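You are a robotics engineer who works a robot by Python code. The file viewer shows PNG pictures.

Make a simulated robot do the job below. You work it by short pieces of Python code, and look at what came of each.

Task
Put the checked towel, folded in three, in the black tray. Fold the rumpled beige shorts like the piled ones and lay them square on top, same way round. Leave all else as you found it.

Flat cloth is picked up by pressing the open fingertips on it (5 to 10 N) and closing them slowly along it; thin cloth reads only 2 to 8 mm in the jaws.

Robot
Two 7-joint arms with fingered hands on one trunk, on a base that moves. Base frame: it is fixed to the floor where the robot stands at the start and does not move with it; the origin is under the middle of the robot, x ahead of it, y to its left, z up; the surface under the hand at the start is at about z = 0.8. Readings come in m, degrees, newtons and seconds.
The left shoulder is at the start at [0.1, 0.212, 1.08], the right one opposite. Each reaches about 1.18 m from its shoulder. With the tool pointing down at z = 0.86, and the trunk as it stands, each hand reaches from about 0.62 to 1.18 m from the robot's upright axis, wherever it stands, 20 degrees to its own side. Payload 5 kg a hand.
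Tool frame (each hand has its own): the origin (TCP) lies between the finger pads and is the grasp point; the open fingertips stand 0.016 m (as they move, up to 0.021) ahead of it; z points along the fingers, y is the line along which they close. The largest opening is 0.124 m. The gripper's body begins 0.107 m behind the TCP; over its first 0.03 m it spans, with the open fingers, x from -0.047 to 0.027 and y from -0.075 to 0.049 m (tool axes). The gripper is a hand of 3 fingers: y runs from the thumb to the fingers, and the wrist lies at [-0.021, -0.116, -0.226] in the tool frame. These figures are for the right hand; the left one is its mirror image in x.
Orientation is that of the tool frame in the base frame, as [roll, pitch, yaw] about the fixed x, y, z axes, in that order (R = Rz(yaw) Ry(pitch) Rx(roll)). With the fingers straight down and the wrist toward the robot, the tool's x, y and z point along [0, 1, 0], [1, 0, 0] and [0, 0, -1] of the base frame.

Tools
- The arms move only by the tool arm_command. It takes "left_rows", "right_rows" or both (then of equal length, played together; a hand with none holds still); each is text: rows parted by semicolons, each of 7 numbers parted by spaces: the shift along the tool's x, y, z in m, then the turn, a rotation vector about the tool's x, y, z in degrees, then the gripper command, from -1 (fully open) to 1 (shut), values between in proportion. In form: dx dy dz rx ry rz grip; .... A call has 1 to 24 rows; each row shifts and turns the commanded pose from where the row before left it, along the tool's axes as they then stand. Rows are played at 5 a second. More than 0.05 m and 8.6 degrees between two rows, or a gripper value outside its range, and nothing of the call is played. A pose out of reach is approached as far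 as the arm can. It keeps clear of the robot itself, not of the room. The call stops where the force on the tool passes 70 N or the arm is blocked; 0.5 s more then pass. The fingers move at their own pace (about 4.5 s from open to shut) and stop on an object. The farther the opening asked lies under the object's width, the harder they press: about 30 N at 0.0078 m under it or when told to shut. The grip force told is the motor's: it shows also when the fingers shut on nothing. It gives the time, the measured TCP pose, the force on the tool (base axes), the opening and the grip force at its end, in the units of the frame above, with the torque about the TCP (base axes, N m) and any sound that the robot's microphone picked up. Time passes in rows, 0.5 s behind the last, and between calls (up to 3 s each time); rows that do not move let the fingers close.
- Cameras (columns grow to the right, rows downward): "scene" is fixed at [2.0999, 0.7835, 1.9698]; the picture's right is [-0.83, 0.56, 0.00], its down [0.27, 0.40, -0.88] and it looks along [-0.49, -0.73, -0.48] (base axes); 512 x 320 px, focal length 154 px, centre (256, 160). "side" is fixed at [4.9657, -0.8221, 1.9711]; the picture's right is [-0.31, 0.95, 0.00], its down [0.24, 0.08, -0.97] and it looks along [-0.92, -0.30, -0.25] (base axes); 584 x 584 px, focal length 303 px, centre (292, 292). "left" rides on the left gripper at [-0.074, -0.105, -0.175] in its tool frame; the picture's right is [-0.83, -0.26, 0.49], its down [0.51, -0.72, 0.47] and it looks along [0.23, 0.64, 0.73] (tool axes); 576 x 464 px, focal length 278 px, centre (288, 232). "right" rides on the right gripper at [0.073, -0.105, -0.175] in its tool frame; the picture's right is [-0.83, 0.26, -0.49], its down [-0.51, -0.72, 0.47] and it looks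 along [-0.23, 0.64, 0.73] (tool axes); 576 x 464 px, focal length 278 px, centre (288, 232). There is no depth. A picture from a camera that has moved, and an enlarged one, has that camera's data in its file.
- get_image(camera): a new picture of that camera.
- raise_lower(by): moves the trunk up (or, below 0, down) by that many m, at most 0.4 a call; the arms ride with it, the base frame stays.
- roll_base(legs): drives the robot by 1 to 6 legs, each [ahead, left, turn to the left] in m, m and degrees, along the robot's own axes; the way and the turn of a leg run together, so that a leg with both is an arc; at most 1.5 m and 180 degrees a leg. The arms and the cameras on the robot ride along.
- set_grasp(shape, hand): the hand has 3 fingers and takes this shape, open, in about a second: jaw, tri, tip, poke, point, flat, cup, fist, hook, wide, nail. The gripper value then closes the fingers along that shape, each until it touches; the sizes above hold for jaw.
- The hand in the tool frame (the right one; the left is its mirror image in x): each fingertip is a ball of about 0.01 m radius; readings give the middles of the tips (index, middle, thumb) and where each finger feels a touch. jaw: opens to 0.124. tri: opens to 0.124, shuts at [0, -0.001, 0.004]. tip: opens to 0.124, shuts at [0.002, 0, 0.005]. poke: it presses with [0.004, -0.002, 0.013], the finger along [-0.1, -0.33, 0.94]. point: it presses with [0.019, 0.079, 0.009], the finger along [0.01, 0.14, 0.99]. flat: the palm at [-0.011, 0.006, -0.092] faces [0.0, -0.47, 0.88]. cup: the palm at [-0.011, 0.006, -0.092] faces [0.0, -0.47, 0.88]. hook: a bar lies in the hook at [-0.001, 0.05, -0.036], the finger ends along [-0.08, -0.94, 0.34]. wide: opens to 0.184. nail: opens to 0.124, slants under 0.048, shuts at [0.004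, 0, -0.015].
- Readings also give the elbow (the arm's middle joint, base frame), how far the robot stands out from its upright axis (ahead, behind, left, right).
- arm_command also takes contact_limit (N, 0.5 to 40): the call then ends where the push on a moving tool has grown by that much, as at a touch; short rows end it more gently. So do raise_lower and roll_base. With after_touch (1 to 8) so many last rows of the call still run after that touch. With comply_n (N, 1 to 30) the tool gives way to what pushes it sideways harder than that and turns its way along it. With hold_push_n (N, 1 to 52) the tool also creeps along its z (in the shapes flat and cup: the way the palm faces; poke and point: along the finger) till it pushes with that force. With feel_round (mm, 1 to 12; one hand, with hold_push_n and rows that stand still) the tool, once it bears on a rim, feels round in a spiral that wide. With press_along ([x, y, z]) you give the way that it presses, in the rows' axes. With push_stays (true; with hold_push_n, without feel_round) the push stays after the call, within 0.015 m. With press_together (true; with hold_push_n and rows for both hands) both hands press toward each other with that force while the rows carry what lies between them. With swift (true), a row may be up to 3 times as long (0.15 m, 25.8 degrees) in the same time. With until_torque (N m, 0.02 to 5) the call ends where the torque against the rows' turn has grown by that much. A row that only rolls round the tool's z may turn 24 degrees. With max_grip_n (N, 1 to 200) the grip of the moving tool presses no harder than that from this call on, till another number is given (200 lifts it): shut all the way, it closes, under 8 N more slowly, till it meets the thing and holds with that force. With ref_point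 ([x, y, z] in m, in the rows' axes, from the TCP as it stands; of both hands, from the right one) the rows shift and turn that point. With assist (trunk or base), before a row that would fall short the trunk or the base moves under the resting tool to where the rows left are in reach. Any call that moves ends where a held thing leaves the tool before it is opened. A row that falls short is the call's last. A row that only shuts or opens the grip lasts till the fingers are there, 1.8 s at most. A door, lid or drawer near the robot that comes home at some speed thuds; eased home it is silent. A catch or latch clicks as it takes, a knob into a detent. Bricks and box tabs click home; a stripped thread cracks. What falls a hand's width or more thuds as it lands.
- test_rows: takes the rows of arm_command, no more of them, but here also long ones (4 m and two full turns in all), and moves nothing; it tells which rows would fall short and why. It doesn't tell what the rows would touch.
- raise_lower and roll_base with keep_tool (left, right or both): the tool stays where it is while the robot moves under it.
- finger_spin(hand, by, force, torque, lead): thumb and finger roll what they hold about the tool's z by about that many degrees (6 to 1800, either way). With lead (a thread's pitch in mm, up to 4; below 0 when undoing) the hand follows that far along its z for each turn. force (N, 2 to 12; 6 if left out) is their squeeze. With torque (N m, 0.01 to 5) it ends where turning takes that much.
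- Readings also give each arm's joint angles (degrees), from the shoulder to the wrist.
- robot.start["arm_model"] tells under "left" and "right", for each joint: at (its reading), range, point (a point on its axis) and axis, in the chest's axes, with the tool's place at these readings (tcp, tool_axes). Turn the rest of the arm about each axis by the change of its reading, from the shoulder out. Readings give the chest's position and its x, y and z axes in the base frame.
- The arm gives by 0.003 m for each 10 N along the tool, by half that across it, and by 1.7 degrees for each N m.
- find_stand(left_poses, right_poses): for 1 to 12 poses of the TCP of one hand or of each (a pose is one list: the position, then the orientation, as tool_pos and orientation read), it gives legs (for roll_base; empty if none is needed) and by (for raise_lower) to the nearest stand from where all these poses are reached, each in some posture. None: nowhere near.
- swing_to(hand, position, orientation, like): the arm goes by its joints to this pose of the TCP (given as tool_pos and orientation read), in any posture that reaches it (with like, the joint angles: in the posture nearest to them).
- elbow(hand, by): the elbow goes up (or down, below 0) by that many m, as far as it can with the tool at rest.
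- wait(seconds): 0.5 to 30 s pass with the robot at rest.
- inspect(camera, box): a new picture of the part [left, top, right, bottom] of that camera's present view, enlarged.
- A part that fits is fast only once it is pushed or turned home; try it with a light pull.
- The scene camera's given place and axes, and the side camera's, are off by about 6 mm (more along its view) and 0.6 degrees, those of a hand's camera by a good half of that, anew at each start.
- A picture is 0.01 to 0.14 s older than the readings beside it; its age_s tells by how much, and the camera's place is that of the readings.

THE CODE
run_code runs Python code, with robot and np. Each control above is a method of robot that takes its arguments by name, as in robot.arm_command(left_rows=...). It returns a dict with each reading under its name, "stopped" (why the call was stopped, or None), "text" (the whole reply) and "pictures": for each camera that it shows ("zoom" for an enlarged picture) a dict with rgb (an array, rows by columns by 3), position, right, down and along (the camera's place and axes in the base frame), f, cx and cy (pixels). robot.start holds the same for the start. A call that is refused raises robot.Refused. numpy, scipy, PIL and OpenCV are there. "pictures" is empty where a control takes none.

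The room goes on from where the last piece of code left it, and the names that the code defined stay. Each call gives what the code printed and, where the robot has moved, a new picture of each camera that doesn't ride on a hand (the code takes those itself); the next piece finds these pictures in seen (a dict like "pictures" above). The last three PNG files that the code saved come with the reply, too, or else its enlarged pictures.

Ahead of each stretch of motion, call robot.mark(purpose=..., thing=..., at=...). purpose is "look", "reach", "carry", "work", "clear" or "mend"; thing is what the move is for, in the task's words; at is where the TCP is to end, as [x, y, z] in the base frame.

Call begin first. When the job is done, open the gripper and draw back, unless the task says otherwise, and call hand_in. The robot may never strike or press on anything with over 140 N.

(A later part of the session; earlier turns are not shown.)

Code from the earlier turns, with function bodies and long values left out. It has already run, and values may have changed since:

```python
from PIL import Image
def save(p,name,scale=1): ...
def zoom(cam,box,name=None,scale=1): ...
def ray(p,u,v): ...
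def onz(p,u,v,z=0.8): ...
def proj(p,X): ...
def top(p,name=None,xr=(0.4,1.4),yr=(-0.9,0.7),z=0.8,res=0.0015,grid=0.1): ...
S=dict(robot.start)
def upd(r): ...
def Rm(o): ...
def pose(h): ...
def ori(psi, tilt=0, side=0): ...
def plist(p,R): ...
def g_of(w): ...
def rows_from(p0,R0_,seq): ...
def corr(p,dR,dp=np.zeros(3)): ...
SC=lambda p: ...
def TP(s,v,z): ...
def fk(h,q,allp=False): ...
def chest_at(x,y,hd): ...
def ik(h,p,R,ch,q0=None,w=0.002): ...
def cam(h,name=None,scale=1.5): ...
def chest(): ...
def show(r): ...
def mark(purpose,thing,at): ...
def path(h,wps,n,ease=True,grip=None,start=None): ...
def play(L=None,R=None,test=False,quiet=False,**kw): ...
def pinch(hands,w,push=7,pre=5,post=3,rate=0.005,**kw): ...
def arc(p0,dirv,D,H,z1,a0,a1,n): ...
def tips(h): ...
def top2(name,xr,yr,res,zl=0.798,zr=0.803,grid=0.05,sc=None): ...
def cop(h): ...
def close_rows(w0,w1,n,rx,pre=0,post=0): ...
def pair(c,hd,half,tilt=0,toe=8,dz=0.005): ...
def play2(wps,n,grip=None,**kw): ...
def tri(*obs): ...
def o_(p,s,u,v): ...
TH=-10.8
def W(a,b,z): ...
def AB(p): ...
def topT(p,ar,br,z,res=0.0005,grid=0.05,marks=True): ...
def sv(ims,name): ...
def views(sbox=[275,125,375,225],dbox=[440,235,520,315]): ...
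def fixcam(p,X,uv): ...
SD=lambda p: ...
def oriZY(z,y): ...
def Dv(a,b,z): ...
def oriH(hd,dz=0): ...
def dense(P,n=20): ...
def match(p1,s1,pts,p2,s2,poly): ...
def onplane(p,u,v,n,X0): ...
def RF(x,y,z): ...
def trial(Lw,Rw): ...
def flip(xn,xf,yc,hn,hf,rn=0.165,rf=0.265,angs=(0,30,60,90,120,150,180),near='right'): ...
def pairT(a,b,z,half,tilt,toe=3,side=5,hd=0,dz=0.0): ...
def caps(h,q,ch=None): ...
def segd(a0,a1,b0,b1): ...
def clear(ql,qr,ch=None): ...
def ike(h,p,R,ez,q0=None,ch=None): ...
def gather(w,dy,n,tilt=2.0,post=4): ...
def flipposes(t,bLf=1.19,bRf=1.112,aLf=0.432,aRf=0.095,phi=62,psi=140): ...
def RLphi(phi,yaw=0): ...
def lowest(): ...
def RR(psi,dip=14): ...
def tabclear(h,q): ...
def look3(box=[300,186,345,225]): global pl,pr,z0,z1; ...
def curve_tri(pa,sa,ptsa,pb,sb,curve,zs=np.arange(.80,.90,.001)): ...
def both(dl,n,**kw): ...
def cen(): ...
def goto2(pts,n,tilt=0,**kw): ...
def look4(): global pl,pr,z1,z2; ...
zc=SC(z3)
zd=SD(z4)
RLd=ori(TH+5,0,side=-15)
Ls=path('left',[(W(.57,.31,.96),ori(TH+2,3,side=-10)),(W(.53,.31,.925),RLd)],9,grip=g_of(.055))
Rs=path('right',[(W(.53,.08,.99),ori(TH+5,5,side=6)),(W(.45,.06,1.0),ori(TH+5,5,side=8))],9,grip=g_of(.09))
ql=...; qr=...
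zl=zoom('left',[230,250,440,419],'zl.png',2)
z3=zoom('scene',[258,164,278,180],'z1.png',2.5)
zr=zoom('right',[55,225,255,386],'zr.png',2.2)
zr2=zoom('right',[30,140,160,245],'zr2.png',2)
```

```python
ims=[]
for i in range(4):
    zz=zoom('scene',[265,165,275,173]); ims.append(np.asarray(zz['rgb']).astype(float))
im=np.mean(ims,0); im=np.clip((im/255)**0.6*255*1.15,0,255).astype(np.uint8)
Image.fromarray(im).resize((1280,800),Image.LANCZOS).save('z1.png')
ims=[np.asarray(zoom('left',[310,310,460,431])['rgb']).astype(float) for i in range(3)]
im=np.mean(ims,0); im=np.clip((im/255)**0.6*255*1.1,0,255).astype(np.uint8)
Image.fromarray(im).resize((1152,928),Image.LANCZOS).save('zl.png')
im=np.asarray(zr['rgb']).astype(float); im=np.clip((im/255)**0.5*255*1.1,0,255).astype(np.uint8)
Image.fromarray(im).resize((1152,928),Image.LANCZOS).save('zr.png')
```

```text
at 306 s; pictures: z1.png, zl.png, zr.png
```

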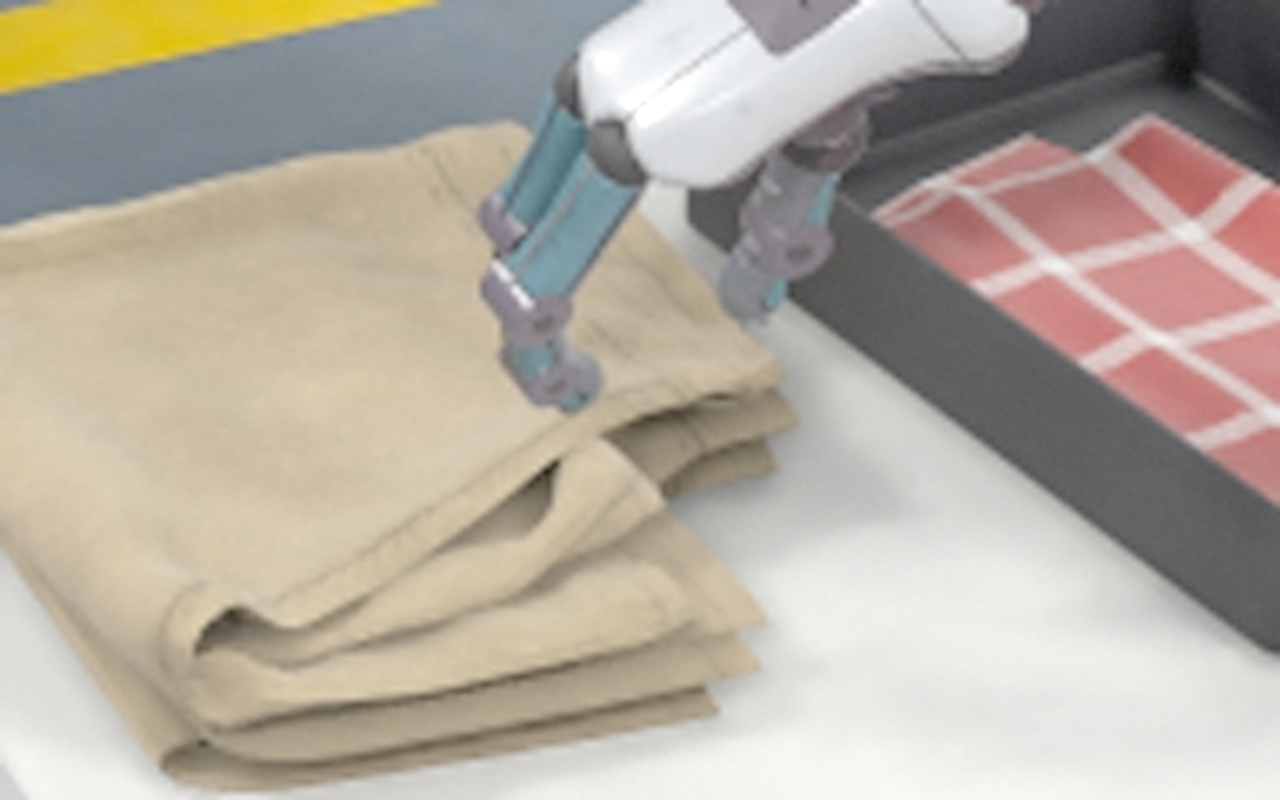

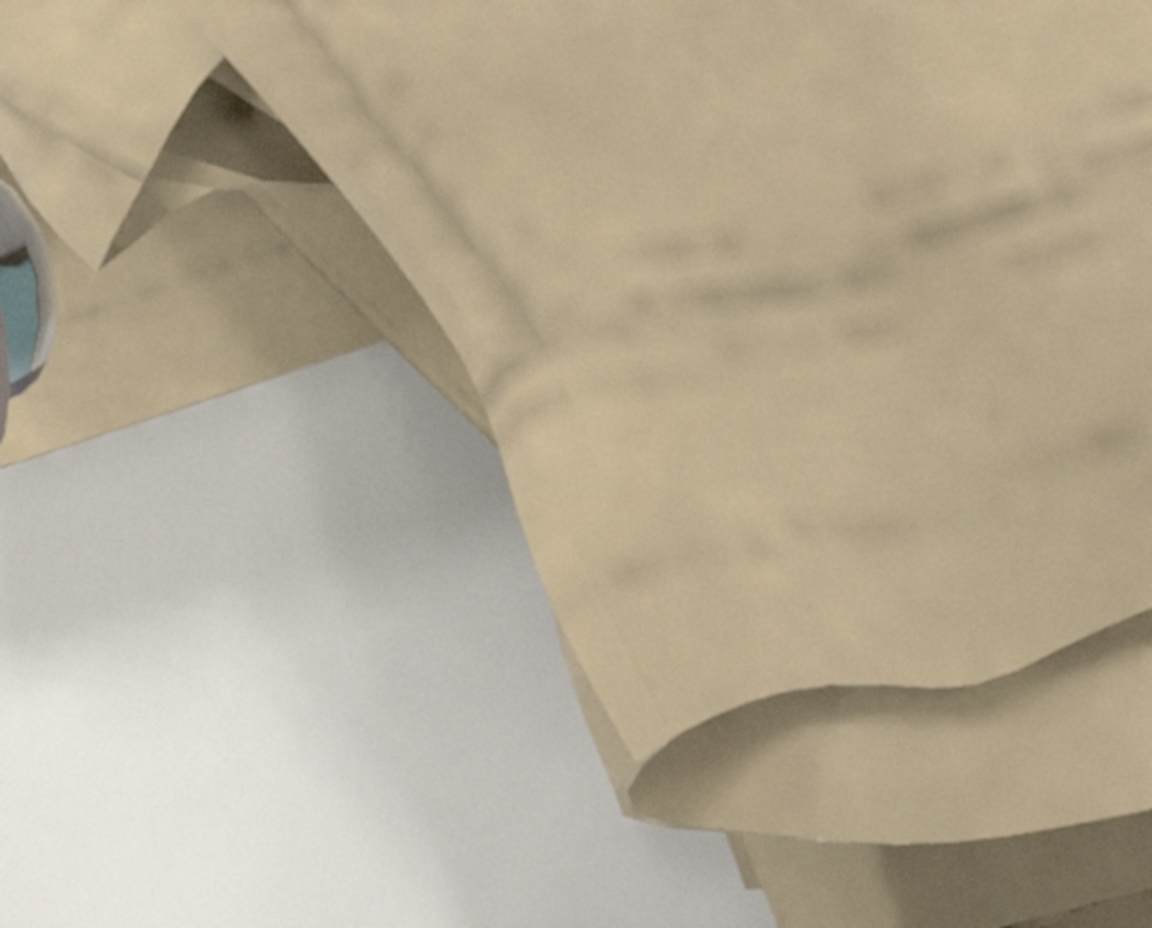

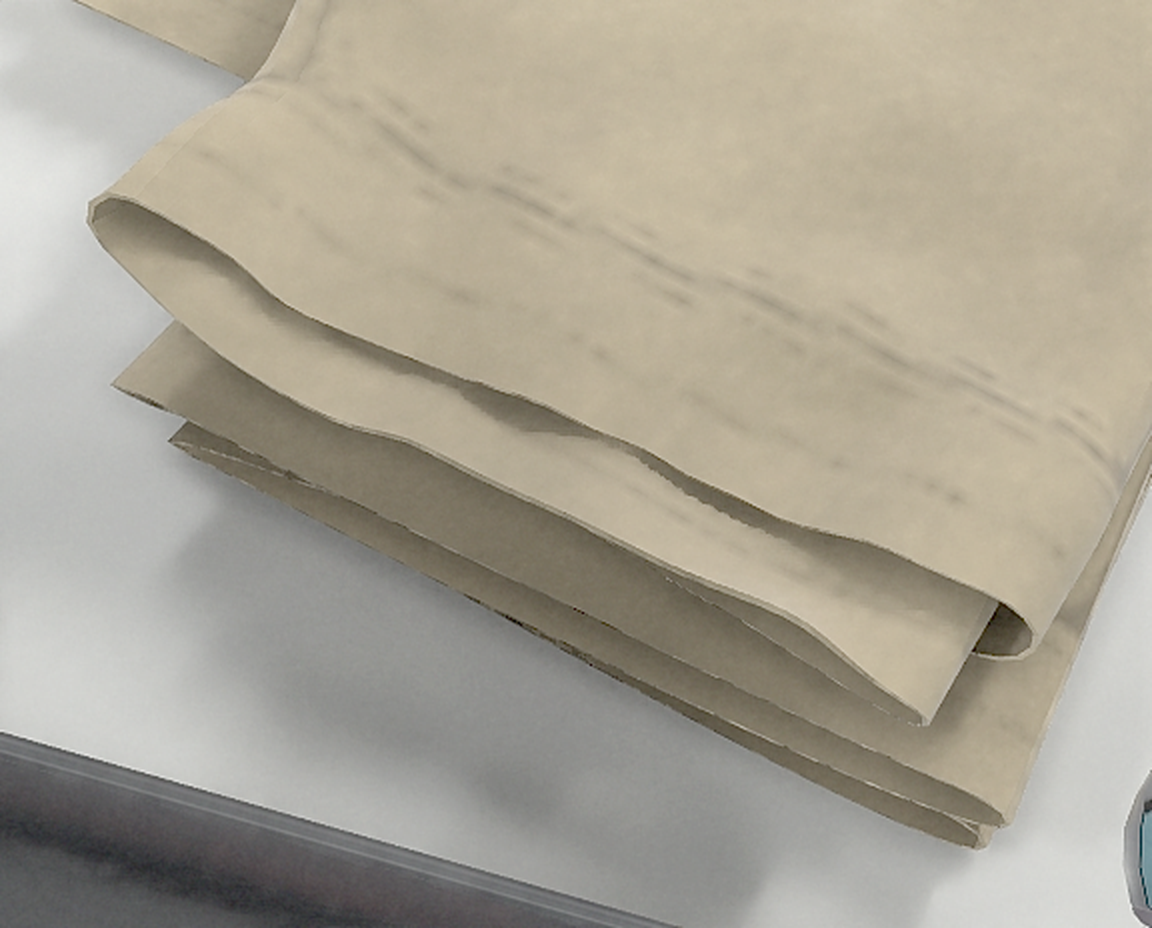

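```python
zc=SC(z3)
for n,ob in [('tip',[o_(zl,2,510,520),o_(zr2,2,511,662)]),('tip+scene',[o_(zl,2,510,520),o_(zr2,2,511,662),o_(zc,2.5,745,385)]),('seam@hem',[o_(zl,2,545,457),o_(zr2,2,590,628)]),('bend',[o_(zl,2,345,205),o_(zr2,2,720,345)]),('outer corner',[o_(zr2,2,270,440),o_(zc,2.5,775,500)]),
   ('pile leg',[o_(zl,2,288,700),o_(zr2,2,128,650)]),('waistL up',[o_(zl,2,888,900),o_(zr,2.2,98,240)])]:
    X,e=tri(*ob); print(n,np.round(AB(X),3),round(e,4))
print('top ply hem'); curve_tri(zl,2,[(555,435),(575,400),(596,374)],zr2,2,[(590,628),(640,613),(695,601),(728,600),(760,600)],zs=np.arange(.83,.89,.0005))
print('waist edge'); curve_tri(zl,2,[(400,125),(470,215),(528,290),(600,372),(680,465)],zr2,2,[(1000,95),(900,290),(830,390),(768,500),(730,600),(690,730),(640,830)],zs=np.arange(.83,.89,.0005))
Rg=ori(TH+2,35,side=-5)
pg=W(.524,.308,.853)
Ls=path('left',[(W(.495,.312,.90),ori(TH+3,25,side=-8)),(W(.497,.31,.878),Rg)],8,grip=g_of(.034))
ql=ike('left',pg,Rg,1.03)[0]; print(np.round(ql),tabclear('left',ql),clear(ql,S['right_joint angles']))
for k,c_ in caps('left',ql).items(): print(k,np.round(AB(c_[0]),3),np.round(AB(c_[1]),3),c_[2])
t=play(Ls,None,test=True)
```

```text
tip [0.507 0.299 0.849] 0.0016
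tip+scene [0.509 0.3   0.845] 0.0025
seam@hem [0.512 0.29  0.859] 0.0014
bend [0.566 0.314 0.86 ] 0.0006
outer corner [0.528 0.355 0.838] 0.0005
pile leg [0.493 0.347 0.828] 0.0008
waistL up [0.444 0.262 0.858] 0.0015
top ply hem
(555, 435) [0.513 0.288 0.861] 0.5
(575, 400) [0.516 0.283 0.865] 1.0
(596, 374) [0.518 0.279 0.869] 0.4
waist edge
(400, 125) [0.578 0.3   0.859] 1.2
(470, 215) [0.555 0.292 0.861] 1.1
(528, 290) [0.539 0.286 0.859] 1.1
(600, 372) [0.522 0.278 0.857] 1.1
(680, 465) [0.505 0.27  0.854] 1.4
[119.  38. -94.  99.  10. -59.  93.] (0.098, 'hand') (0.16, 'cam', 'thumb', 0.898, 'Lhand')
upper [-0.34   0.414  1.082] [0.047 0.691 1.03 ] 0.065
elbow [0.047 0.691 1.03 ] [0.047 0.691 1.03 ] 0.08
bulb [0.135 0.566 1.009] [0.203 0.468 0.992] 0.085
fore [0.047 0.691 1.03 ] [0.299 0.332 0.969] 0.05
wrist [0.299 0.332 0.969] [0.299 0.332 0.969] 0.06
hand [0.299 0.332 0.969] [0.461 0.314 0.943] 0.045
fing [0.501 0.315 0.946] [0.537 0.311 0.886] 0.028
thumb [0.417 0.308 0.9  ] [0.508 0.306 0.842] 0.022
cam [0.34  0.236 0.942] [0.355 0.311 0.954] 0.025
every row is in reach
at 306 s; pictures: scene, side
```

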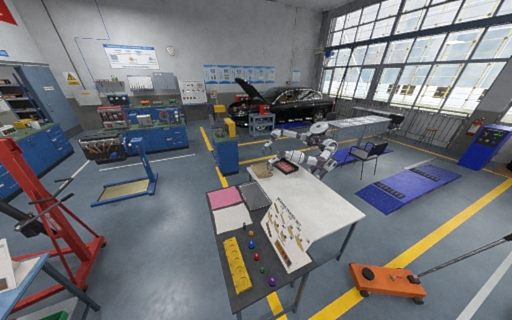

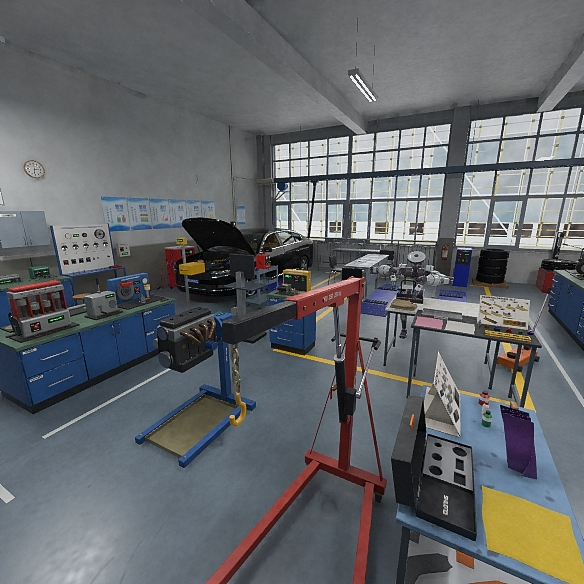

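```python
for n,pts,z in [('inner ply return',[(1020,795),(900,725),(820,685),(735,635)],.834),('upper under-ply',[(735,627),(600,565),(450,487),(300,430),(200,350),(100,245)],.848),('top ply',[(1130,680),(870,578),(600,445),(320,335),(130,215)],.853),('pile top',[(1108,900),(800,748),(500,595),(125,422)],.827)]:
    print(n,[tuple(np.round(AB(onz(zr,u/2.2,v/2.2,z))[:2],3)) for u,v in pts])
print(AB(zr['position']),AB(zl['position']))
zz=zoom('scene',[265,165,275,173]); zcs=SC(zz)
for z in (.835,.845): print([np.round(AB(onz(zcs,u/2.5,v/2.5,z)),3) for u,v in [(735,398),(700,403),(780,380),(797,425)]])
```

```text
inner ply return [(np.float64(0.443), np.float64(0.081)), (np.float64(0.444), np.float64(0.106)), (np.float64(0.444), np.float64(0.122)), (np.float64(0.445), np.float64(0.14))]
upper under-ply [(np.float64(0.441), np.float64(0.139)), (np.float64(0.44), np.float64(0.164)), (np.float64(0.44), np.float64(0.192)), (np.float64(0.437), np.float64(0.218)), (np.float64(0.441), np.float64(0.24)), (np.float64(0.448), np.float64(0.265))]
top ply [(np.float64(0.463), np.float64(0.074)), (np.float64(0.457), np.float64(0.124)), (np.float64(0.456), np.float64(0.176)), (np.float64(0.45), np.float64(0.225)), (np.float64(0.453), np.float64(0.263))]
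pile top [(np.float64(0.436), np.float64(0.057)), (np.float64(0.435), np.float64(0.12)), (np.float64(0.435), np.float64(0.179)), (np.float64(0.432), np.float64(0.249))]
[0.326 0.098 1.173] [0.426 0.276 1.113]
[array([0.449, 0.236, 0.835]), array([0.461, 0.234, 0.835]), array([0.429, 0.232, 0.835]), array([0.438, 0.259, 0.835])]
[array([0.457, 0.25 , 0.845]), array([0.469, 0.248, 0.845]), array([0.437, 0.245, 0.845]), array([0.446, 0.273, 0.845])]
at 306 s; pictures: 475_zoom.png
```

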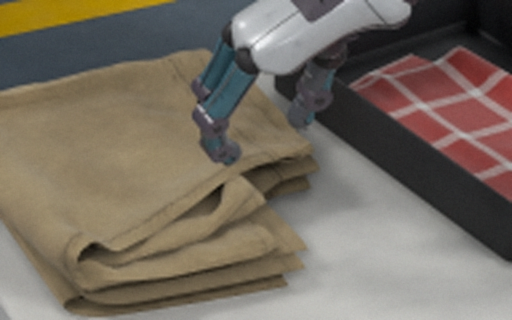

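```python
Rg=ori(TH+15,18,side=-8)
pg=W(.521,.306,.851)
seq=path('left',[(W(.514,.306,.885),Rg),(pg,Rg)],9,grip=g_of(.032))
print(np.round([AB(pg+Rg.apply(v)) for v in [(-.009,.026,.004),(.016,.026,.005),(0,-.026,.003)]],3))
ql=ike('left',pg,Rg,1.05)[0]; print(np.round(ql),clear(ql,S['right_joint angles']))
mark('reach','beige shorts',pg)
r=play(seq,None,quiet=True); print(S['left_wrist_force'],S['left_opening'])
zr2=zoom('right',[30,140,180,261],'zr2.png',2)
zl=zoom('left',[230,220,420,373],'zl.png',1.5)
```

```text
[[0.548 0.305 0.856]
 [0.542 0.329 0.852]
 [0.498 0.298 0.84 ]]
[122.  34. -91.  93.  32. -70.  89.] (0.116, 'cam', 'thumb', 0.91, 'Lhand')
[-1.0, 0.6, 3.1] 0.0313
at 308 s; pictures: scene, side, zr2.png, zl.png
```

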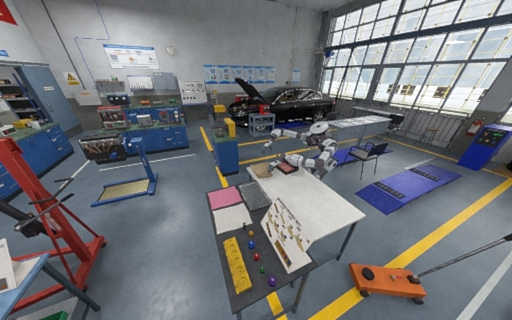

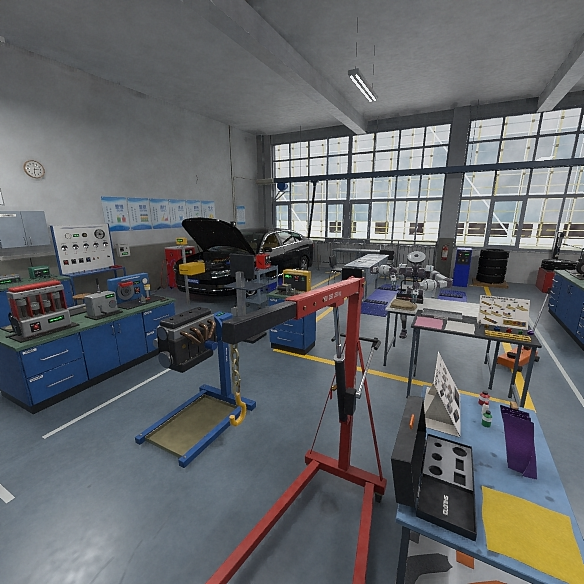

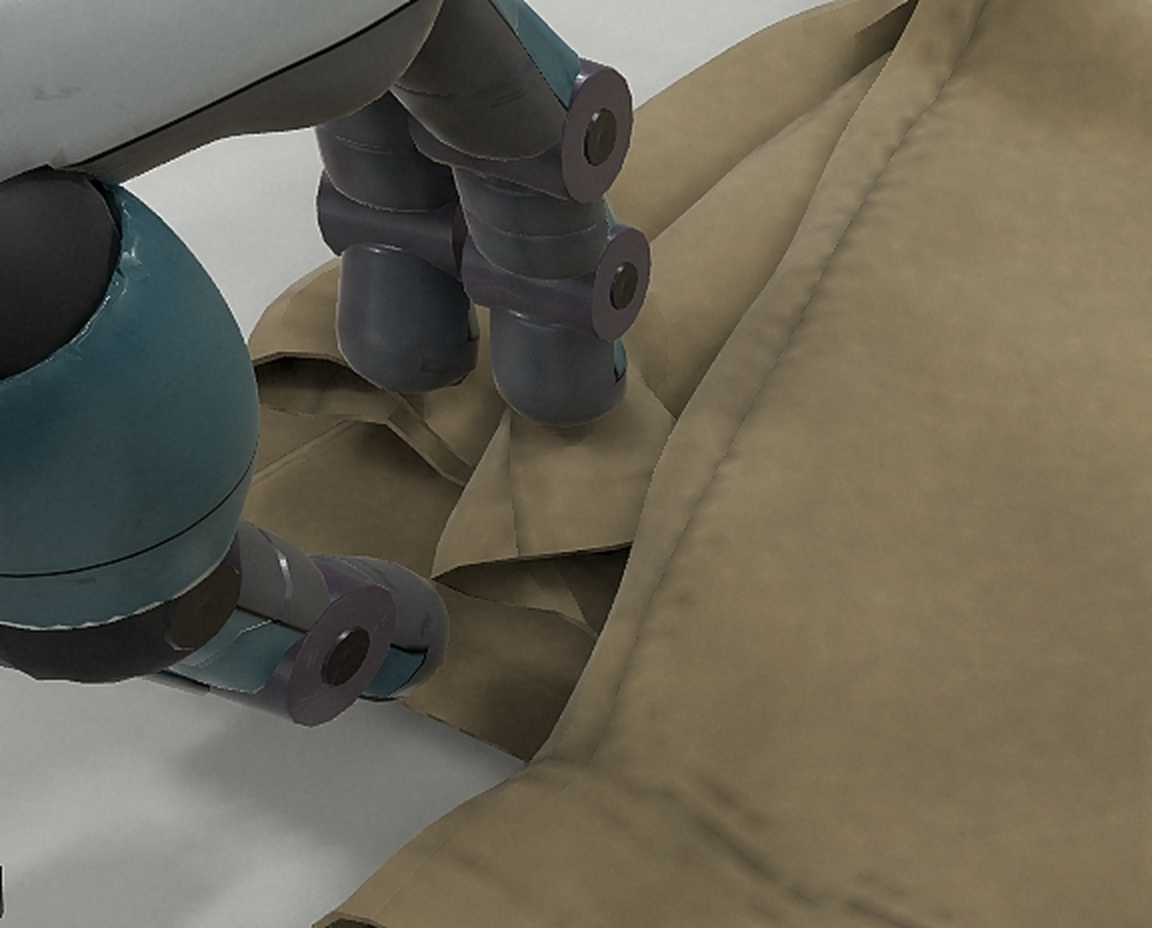

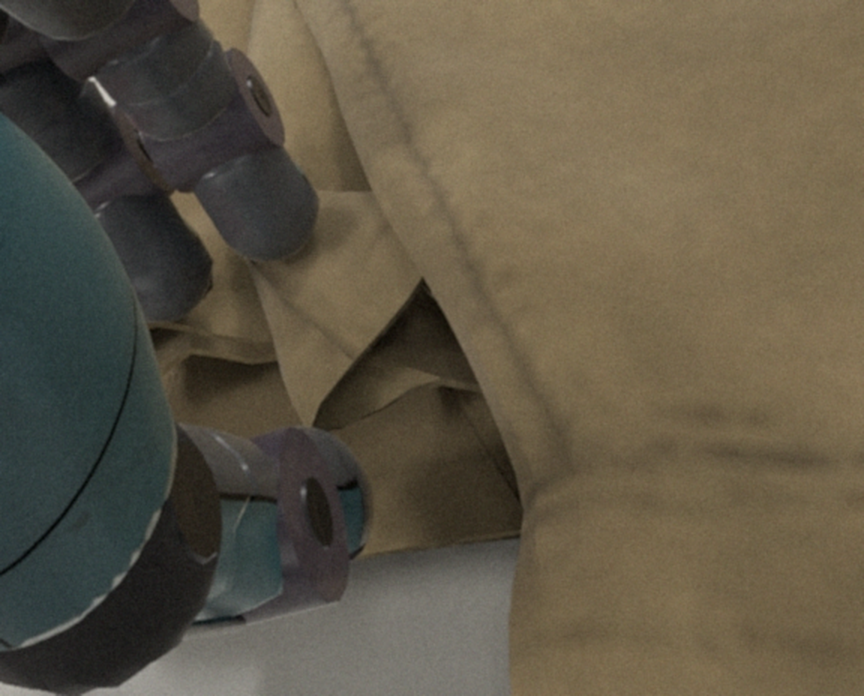

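```python
print(cop('left'))
pg2=W(.521,.302,.8535)
seq=[(pg+(pg2-pg)*min(1,(i+1)/2),Rg,g_of(x)) for i,x in enumerate((.028,.022,.016,.01,.004))]+[(pg2,Rg,1)]*3
mark('work','beige shorts',pg2)
r=play(seq,None,quiet=True); print(S['left_wrist_force'],S['left_opening'],S['left_grip_force'])
zr2=zoom('right',[30,140,180,261],'zr2.png',2)
zl=zoom('left',[230,220,420,373],'zl.png',1.5)
```

```text
[-0.012 -0.014 -0.003]
[-0.6, 0.3, 0.7] 0.0031 0.1
at 310 s; pictures: scene, side, zr2.png, zl.png
```

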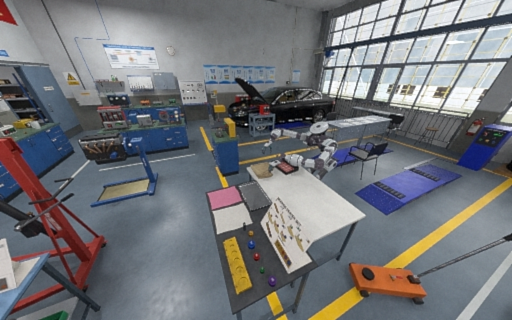

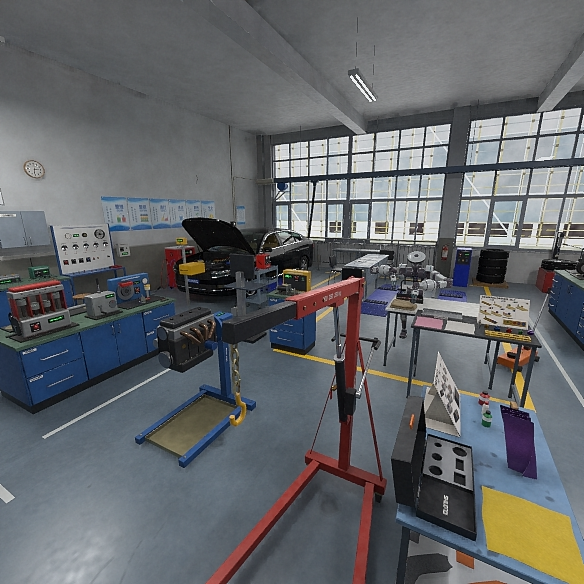

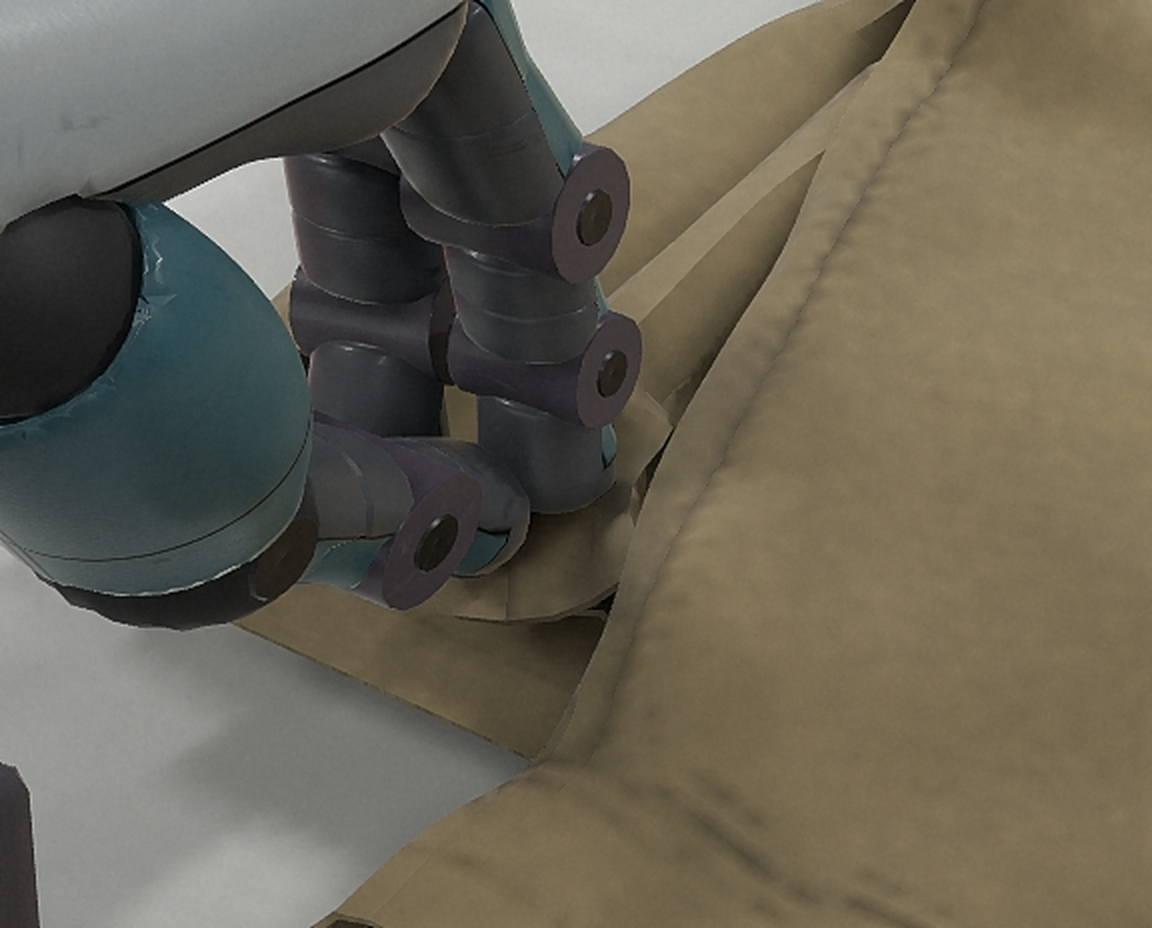

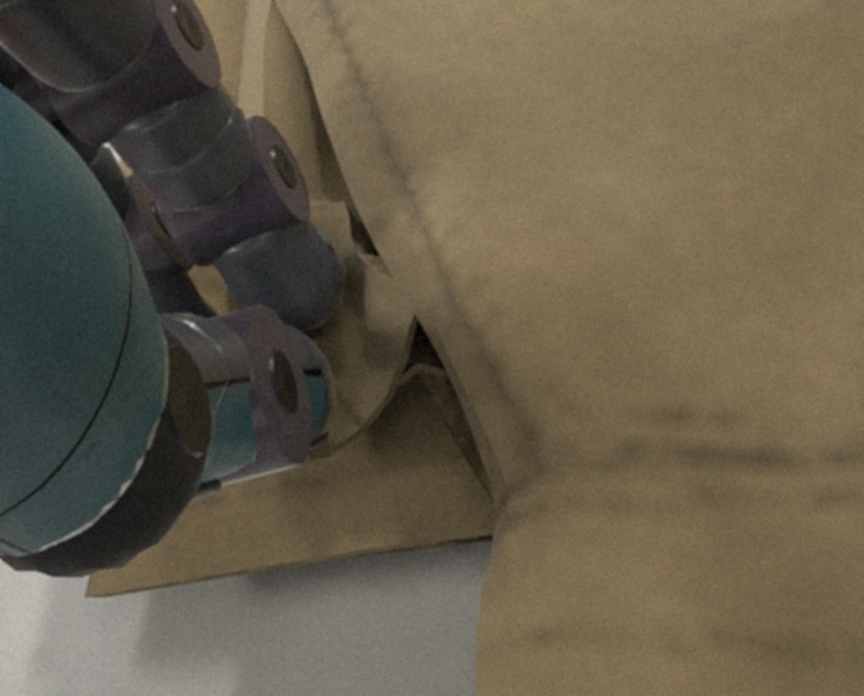

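```python
seq=[(W(.520,b,z),Rg,1) for b,z in [(.303,.8505),(.307,.8485),(.313,.848),(.319,.848),(.325,.848)]]
mark('work','beige shorts',seq[-1][0])
r=play(seq,None,quiet=True); print(S['left_wrist_force'],S['left_opening'],S['left_grip_force'])
zr2=zoom('right',[20,135,170,256],'zr2.png',2)
zl=zoom('left',[230,220,420,373],'zl.png',1.5)
z3=zoom('scene',[258,164,278,180],'z1.png',2)
```

```text
[-1.1, 0.3, 1.1] 0.0 30.0
at 312 s; pictures: scene, side, zr2.png, zl.png, z1.png
```

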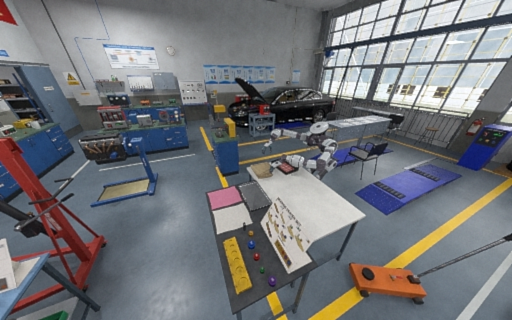

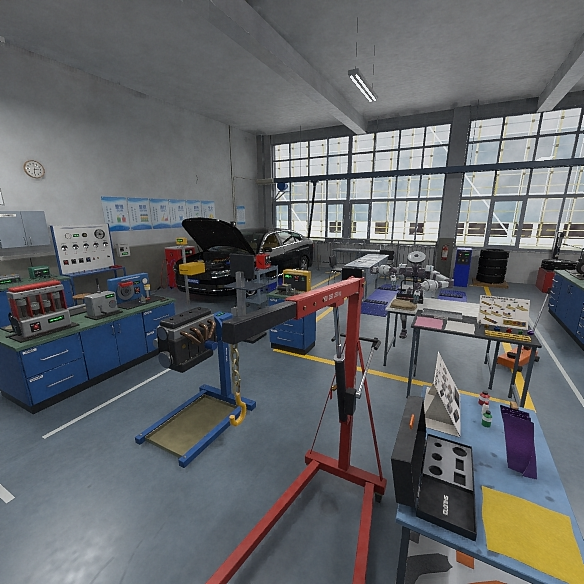

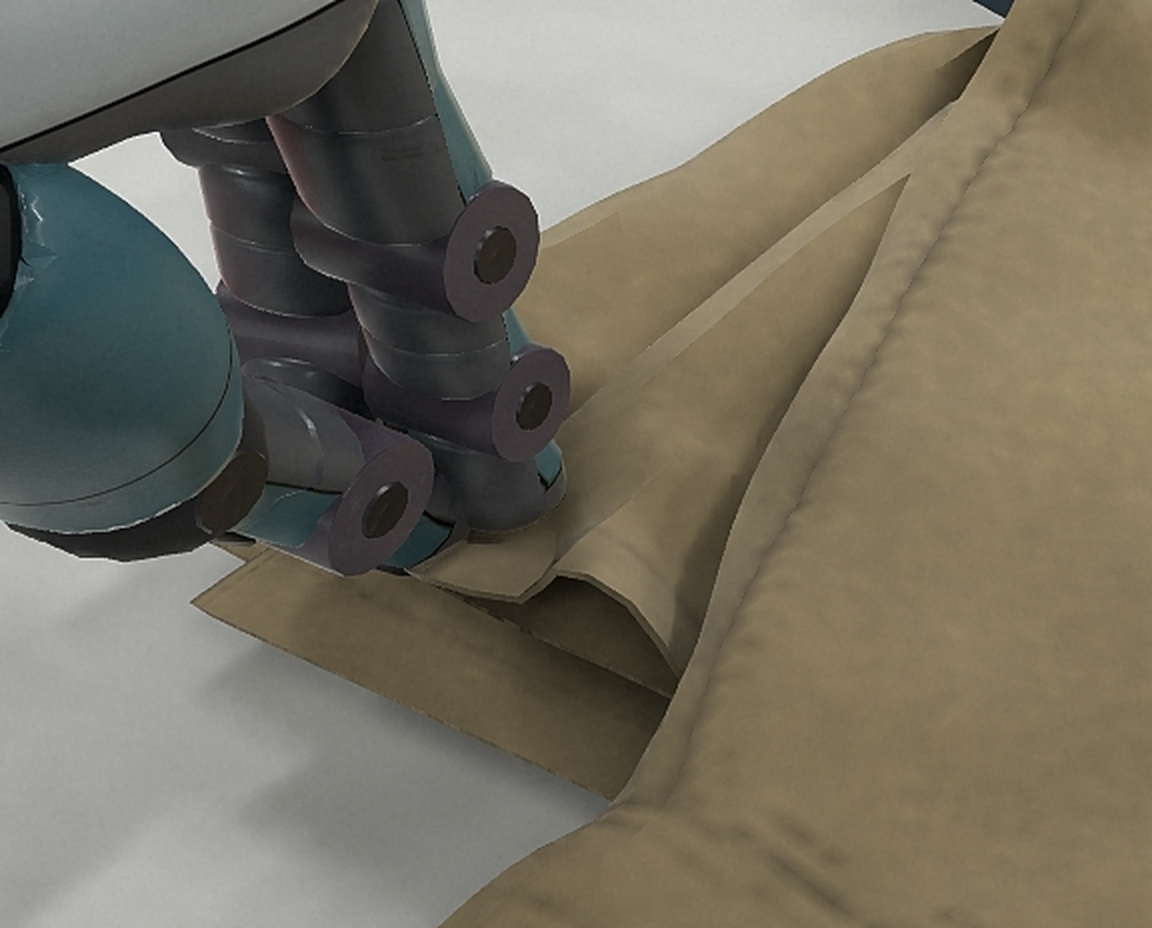

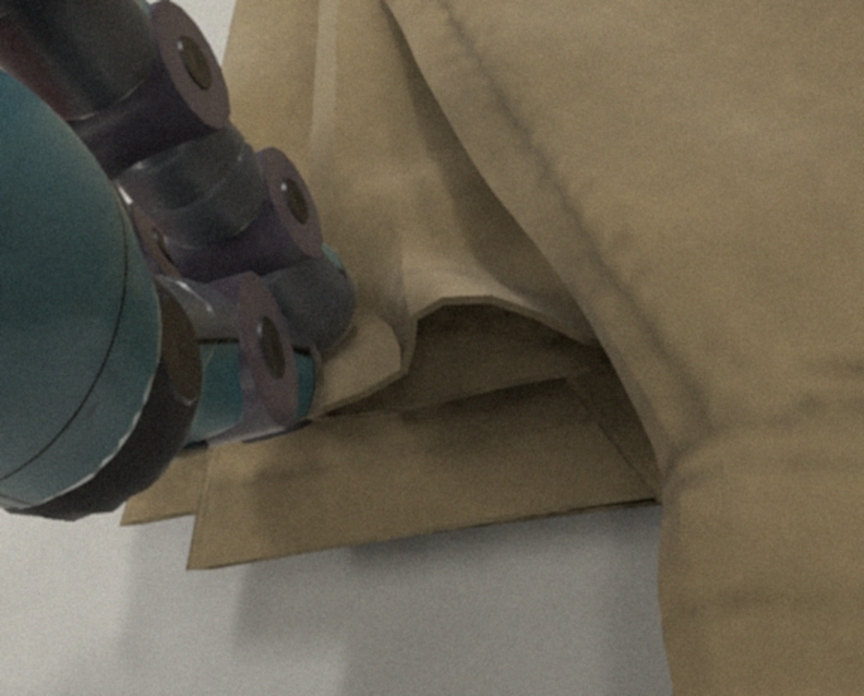

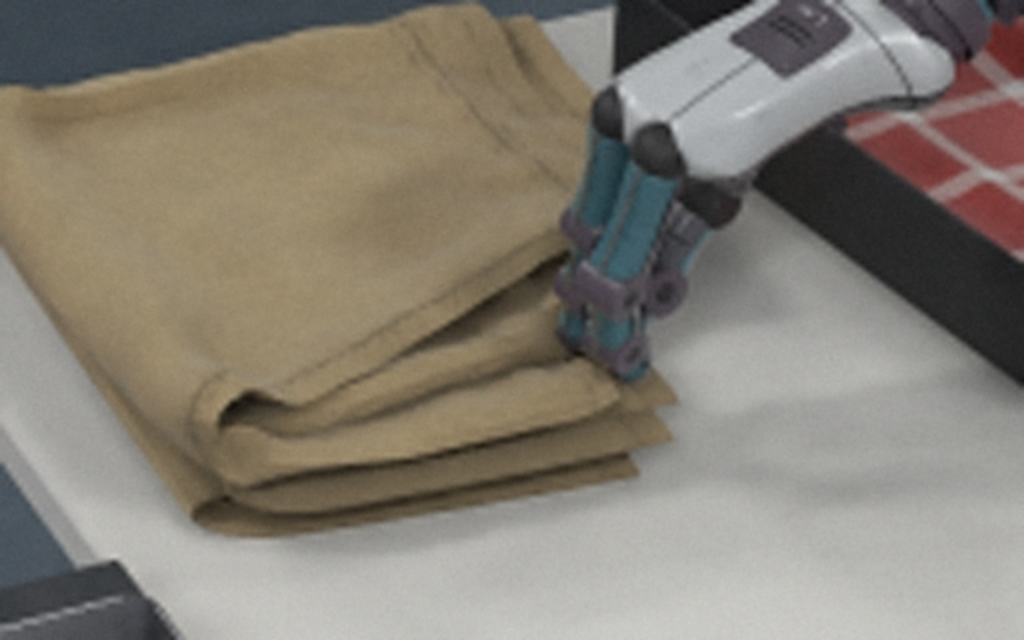

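```python
seq=[(W(a,b,z),Rg,1) for a,b,z in [(.5205,.331,.848),(.521,.337,.848),(.5215,.342,.848),(.522,.345,.85),(.522,.346,.858),(.521,.347,.872)]]
seq+=path('left',[(W(.505,.36,.92),ori(TH+10,14,side=-8)),(W(.46,.385,.98),ori(TH+2,8,side=-8))],9,grip=[g_of(x) for x in np.linspace(.01,.09,9)],start=(seq[-1][0],Rg))
mark('work','beige shorts',seq[3][0])
r=play(seq,None,quiet=True); print(S['left_wrist_force'],S['left_opening'],S['left_grip_force'])
zr2=zoom('right',[20,110,320,380],'zr2.png',2)
pl=cam('left','pl.png',2)
z3=zoom('scene',[252,160,280,181],'z1.png',2.5)
```

```text
[-0.5, 0.3, 0.2] 0.0377 0.0
at 316 s; pictures: scene, side, zr2.png, pl.png, z1.png
```

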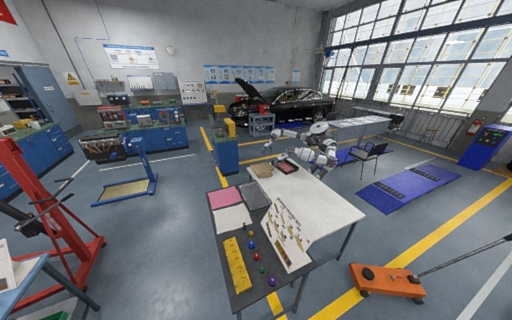

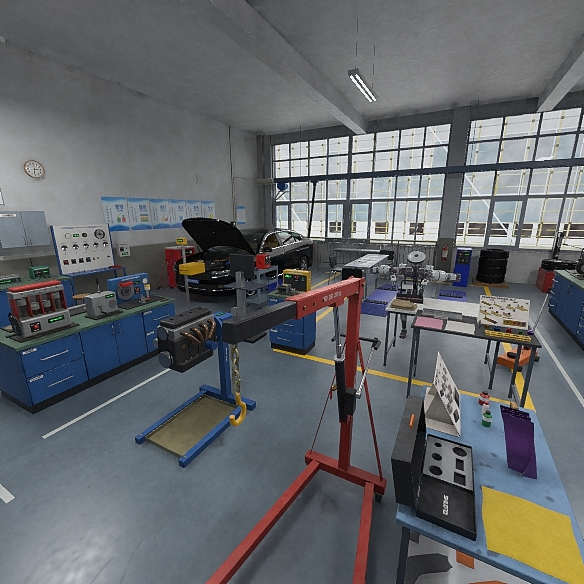

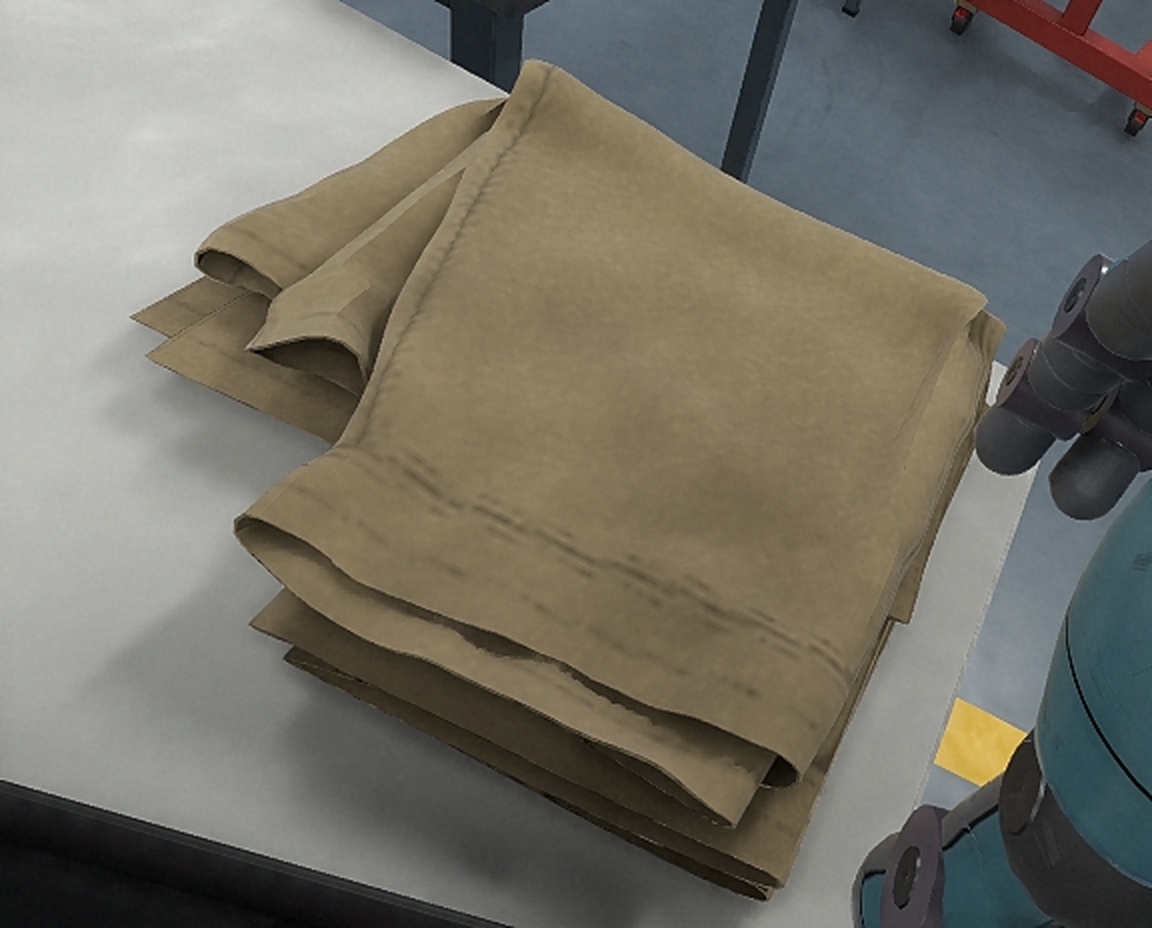

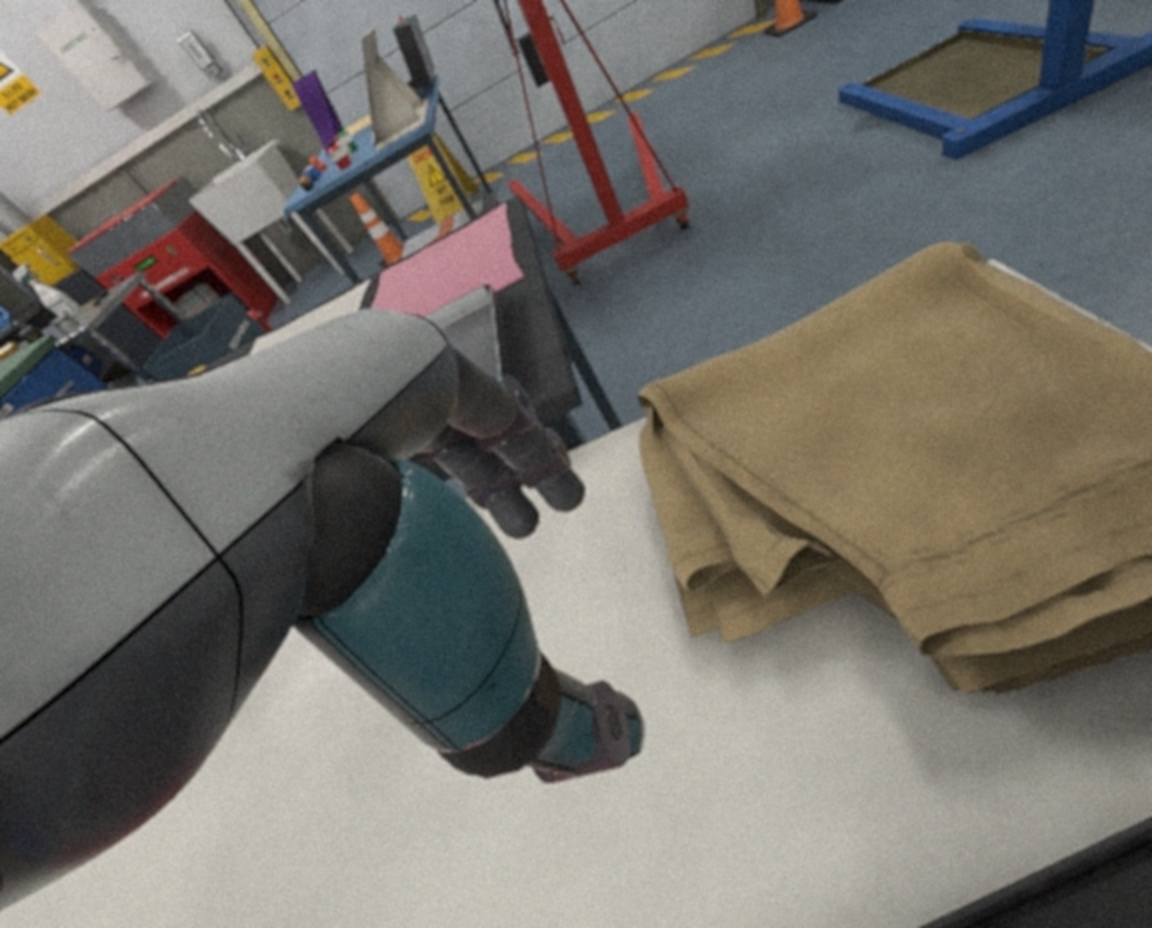

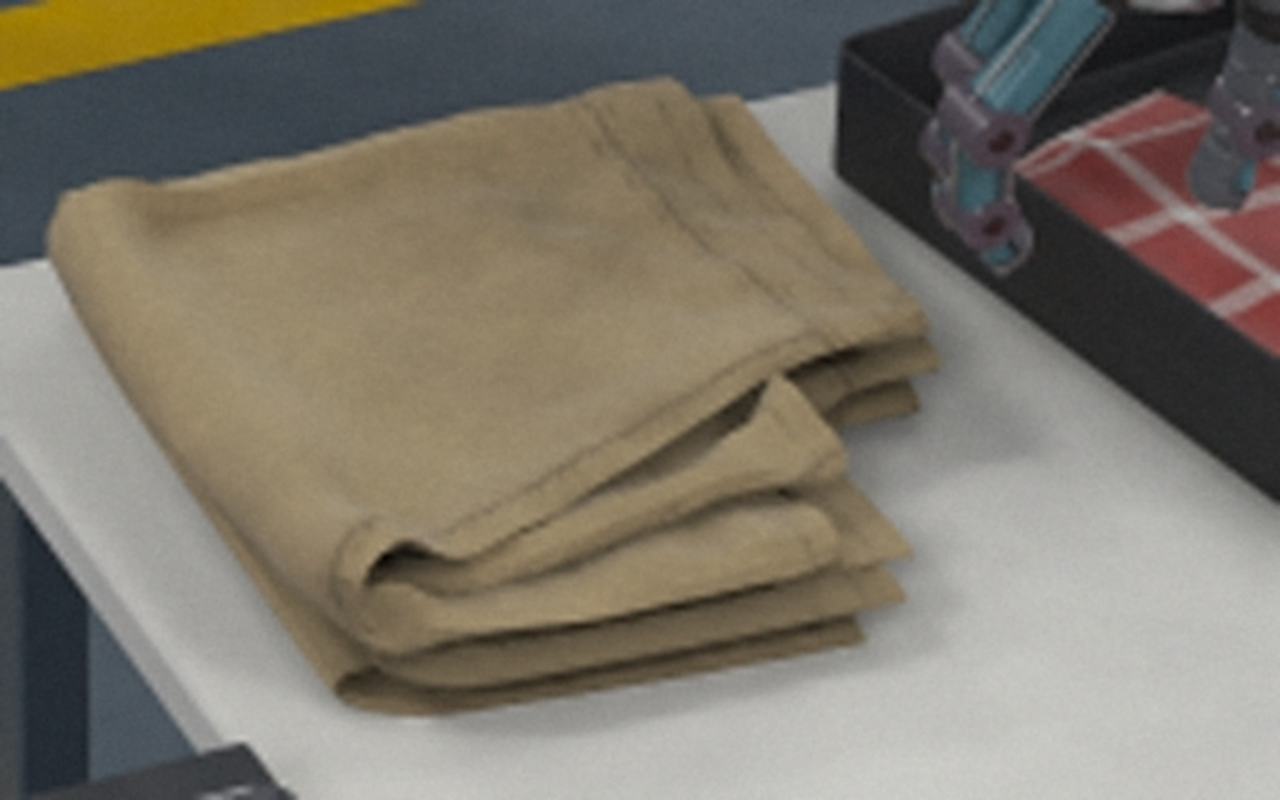

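```python
ims=[zoom('left',[300,215,500,376]) for i in range(3)]; zl=ims[0]
im=np.mean([np.asarray(z['rgb']).astype(float) for z in ims],0); im=np.clip((im/255)**0.7*255*1.1,0,255).astype(np.uint8)
Image.fromarray(im).resize((1152,928),Image.LANCZOS).save('zl.png')
pr=cam('right')
for n,ob in [('hem inner-leg corner',[o_(pl,2,765,595),o_(zr2,2,248,349)]),('hem outer-leg corner',[o_(pl,2,688,584),o_(zr2,2,195,260)]),('pile hem',[o_(pl,2,724,640),o_(zr2,2,147,356)]),('waistL',[o_(pl,2,921,648),o_(zr2,2,235,522)]),('pile waistL',[o_(pl,2,958,690),o_(zr2,2,248,624)]),('fold L',[o_(pl,2,642,390),o_(zr2,2,527,62)]),('fold R',[o_(pl,2,955,243),o_(zr2,2,985,298)])]:
    X,e=tri(*ob); print(n,np.round(AB(X),3),round(e,4))
zt=zoom('scene',[268,150,306,180],'z1.png',2.5)
sv([topT(pr,(0.1,0.76),(0.0,0.42),0.85,res=0.0008,marks=False),topT(pl,(0.1,0.76),(0.0,0.42),0.85,res=0.0008,marks=False)],'t.png')
```

```text
hem inner-leg corner [0.504 0.315 0.843] 0.0035
hem outer-leg corner [0.525 0.355 0.846] 0.002
pile hem [0.494 0.348 0.825] 0.002
waistL [0.444 0.262 0.857] 0.0031
pile waistL [0.431 0.251 0.822] 0.0021
fold L [0.685 0.334 0.875] 0.0025
fold R [0.685 0.093 0.883] 0.007
at 316 s; pictures: zl.png, z1.png, t.png
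```

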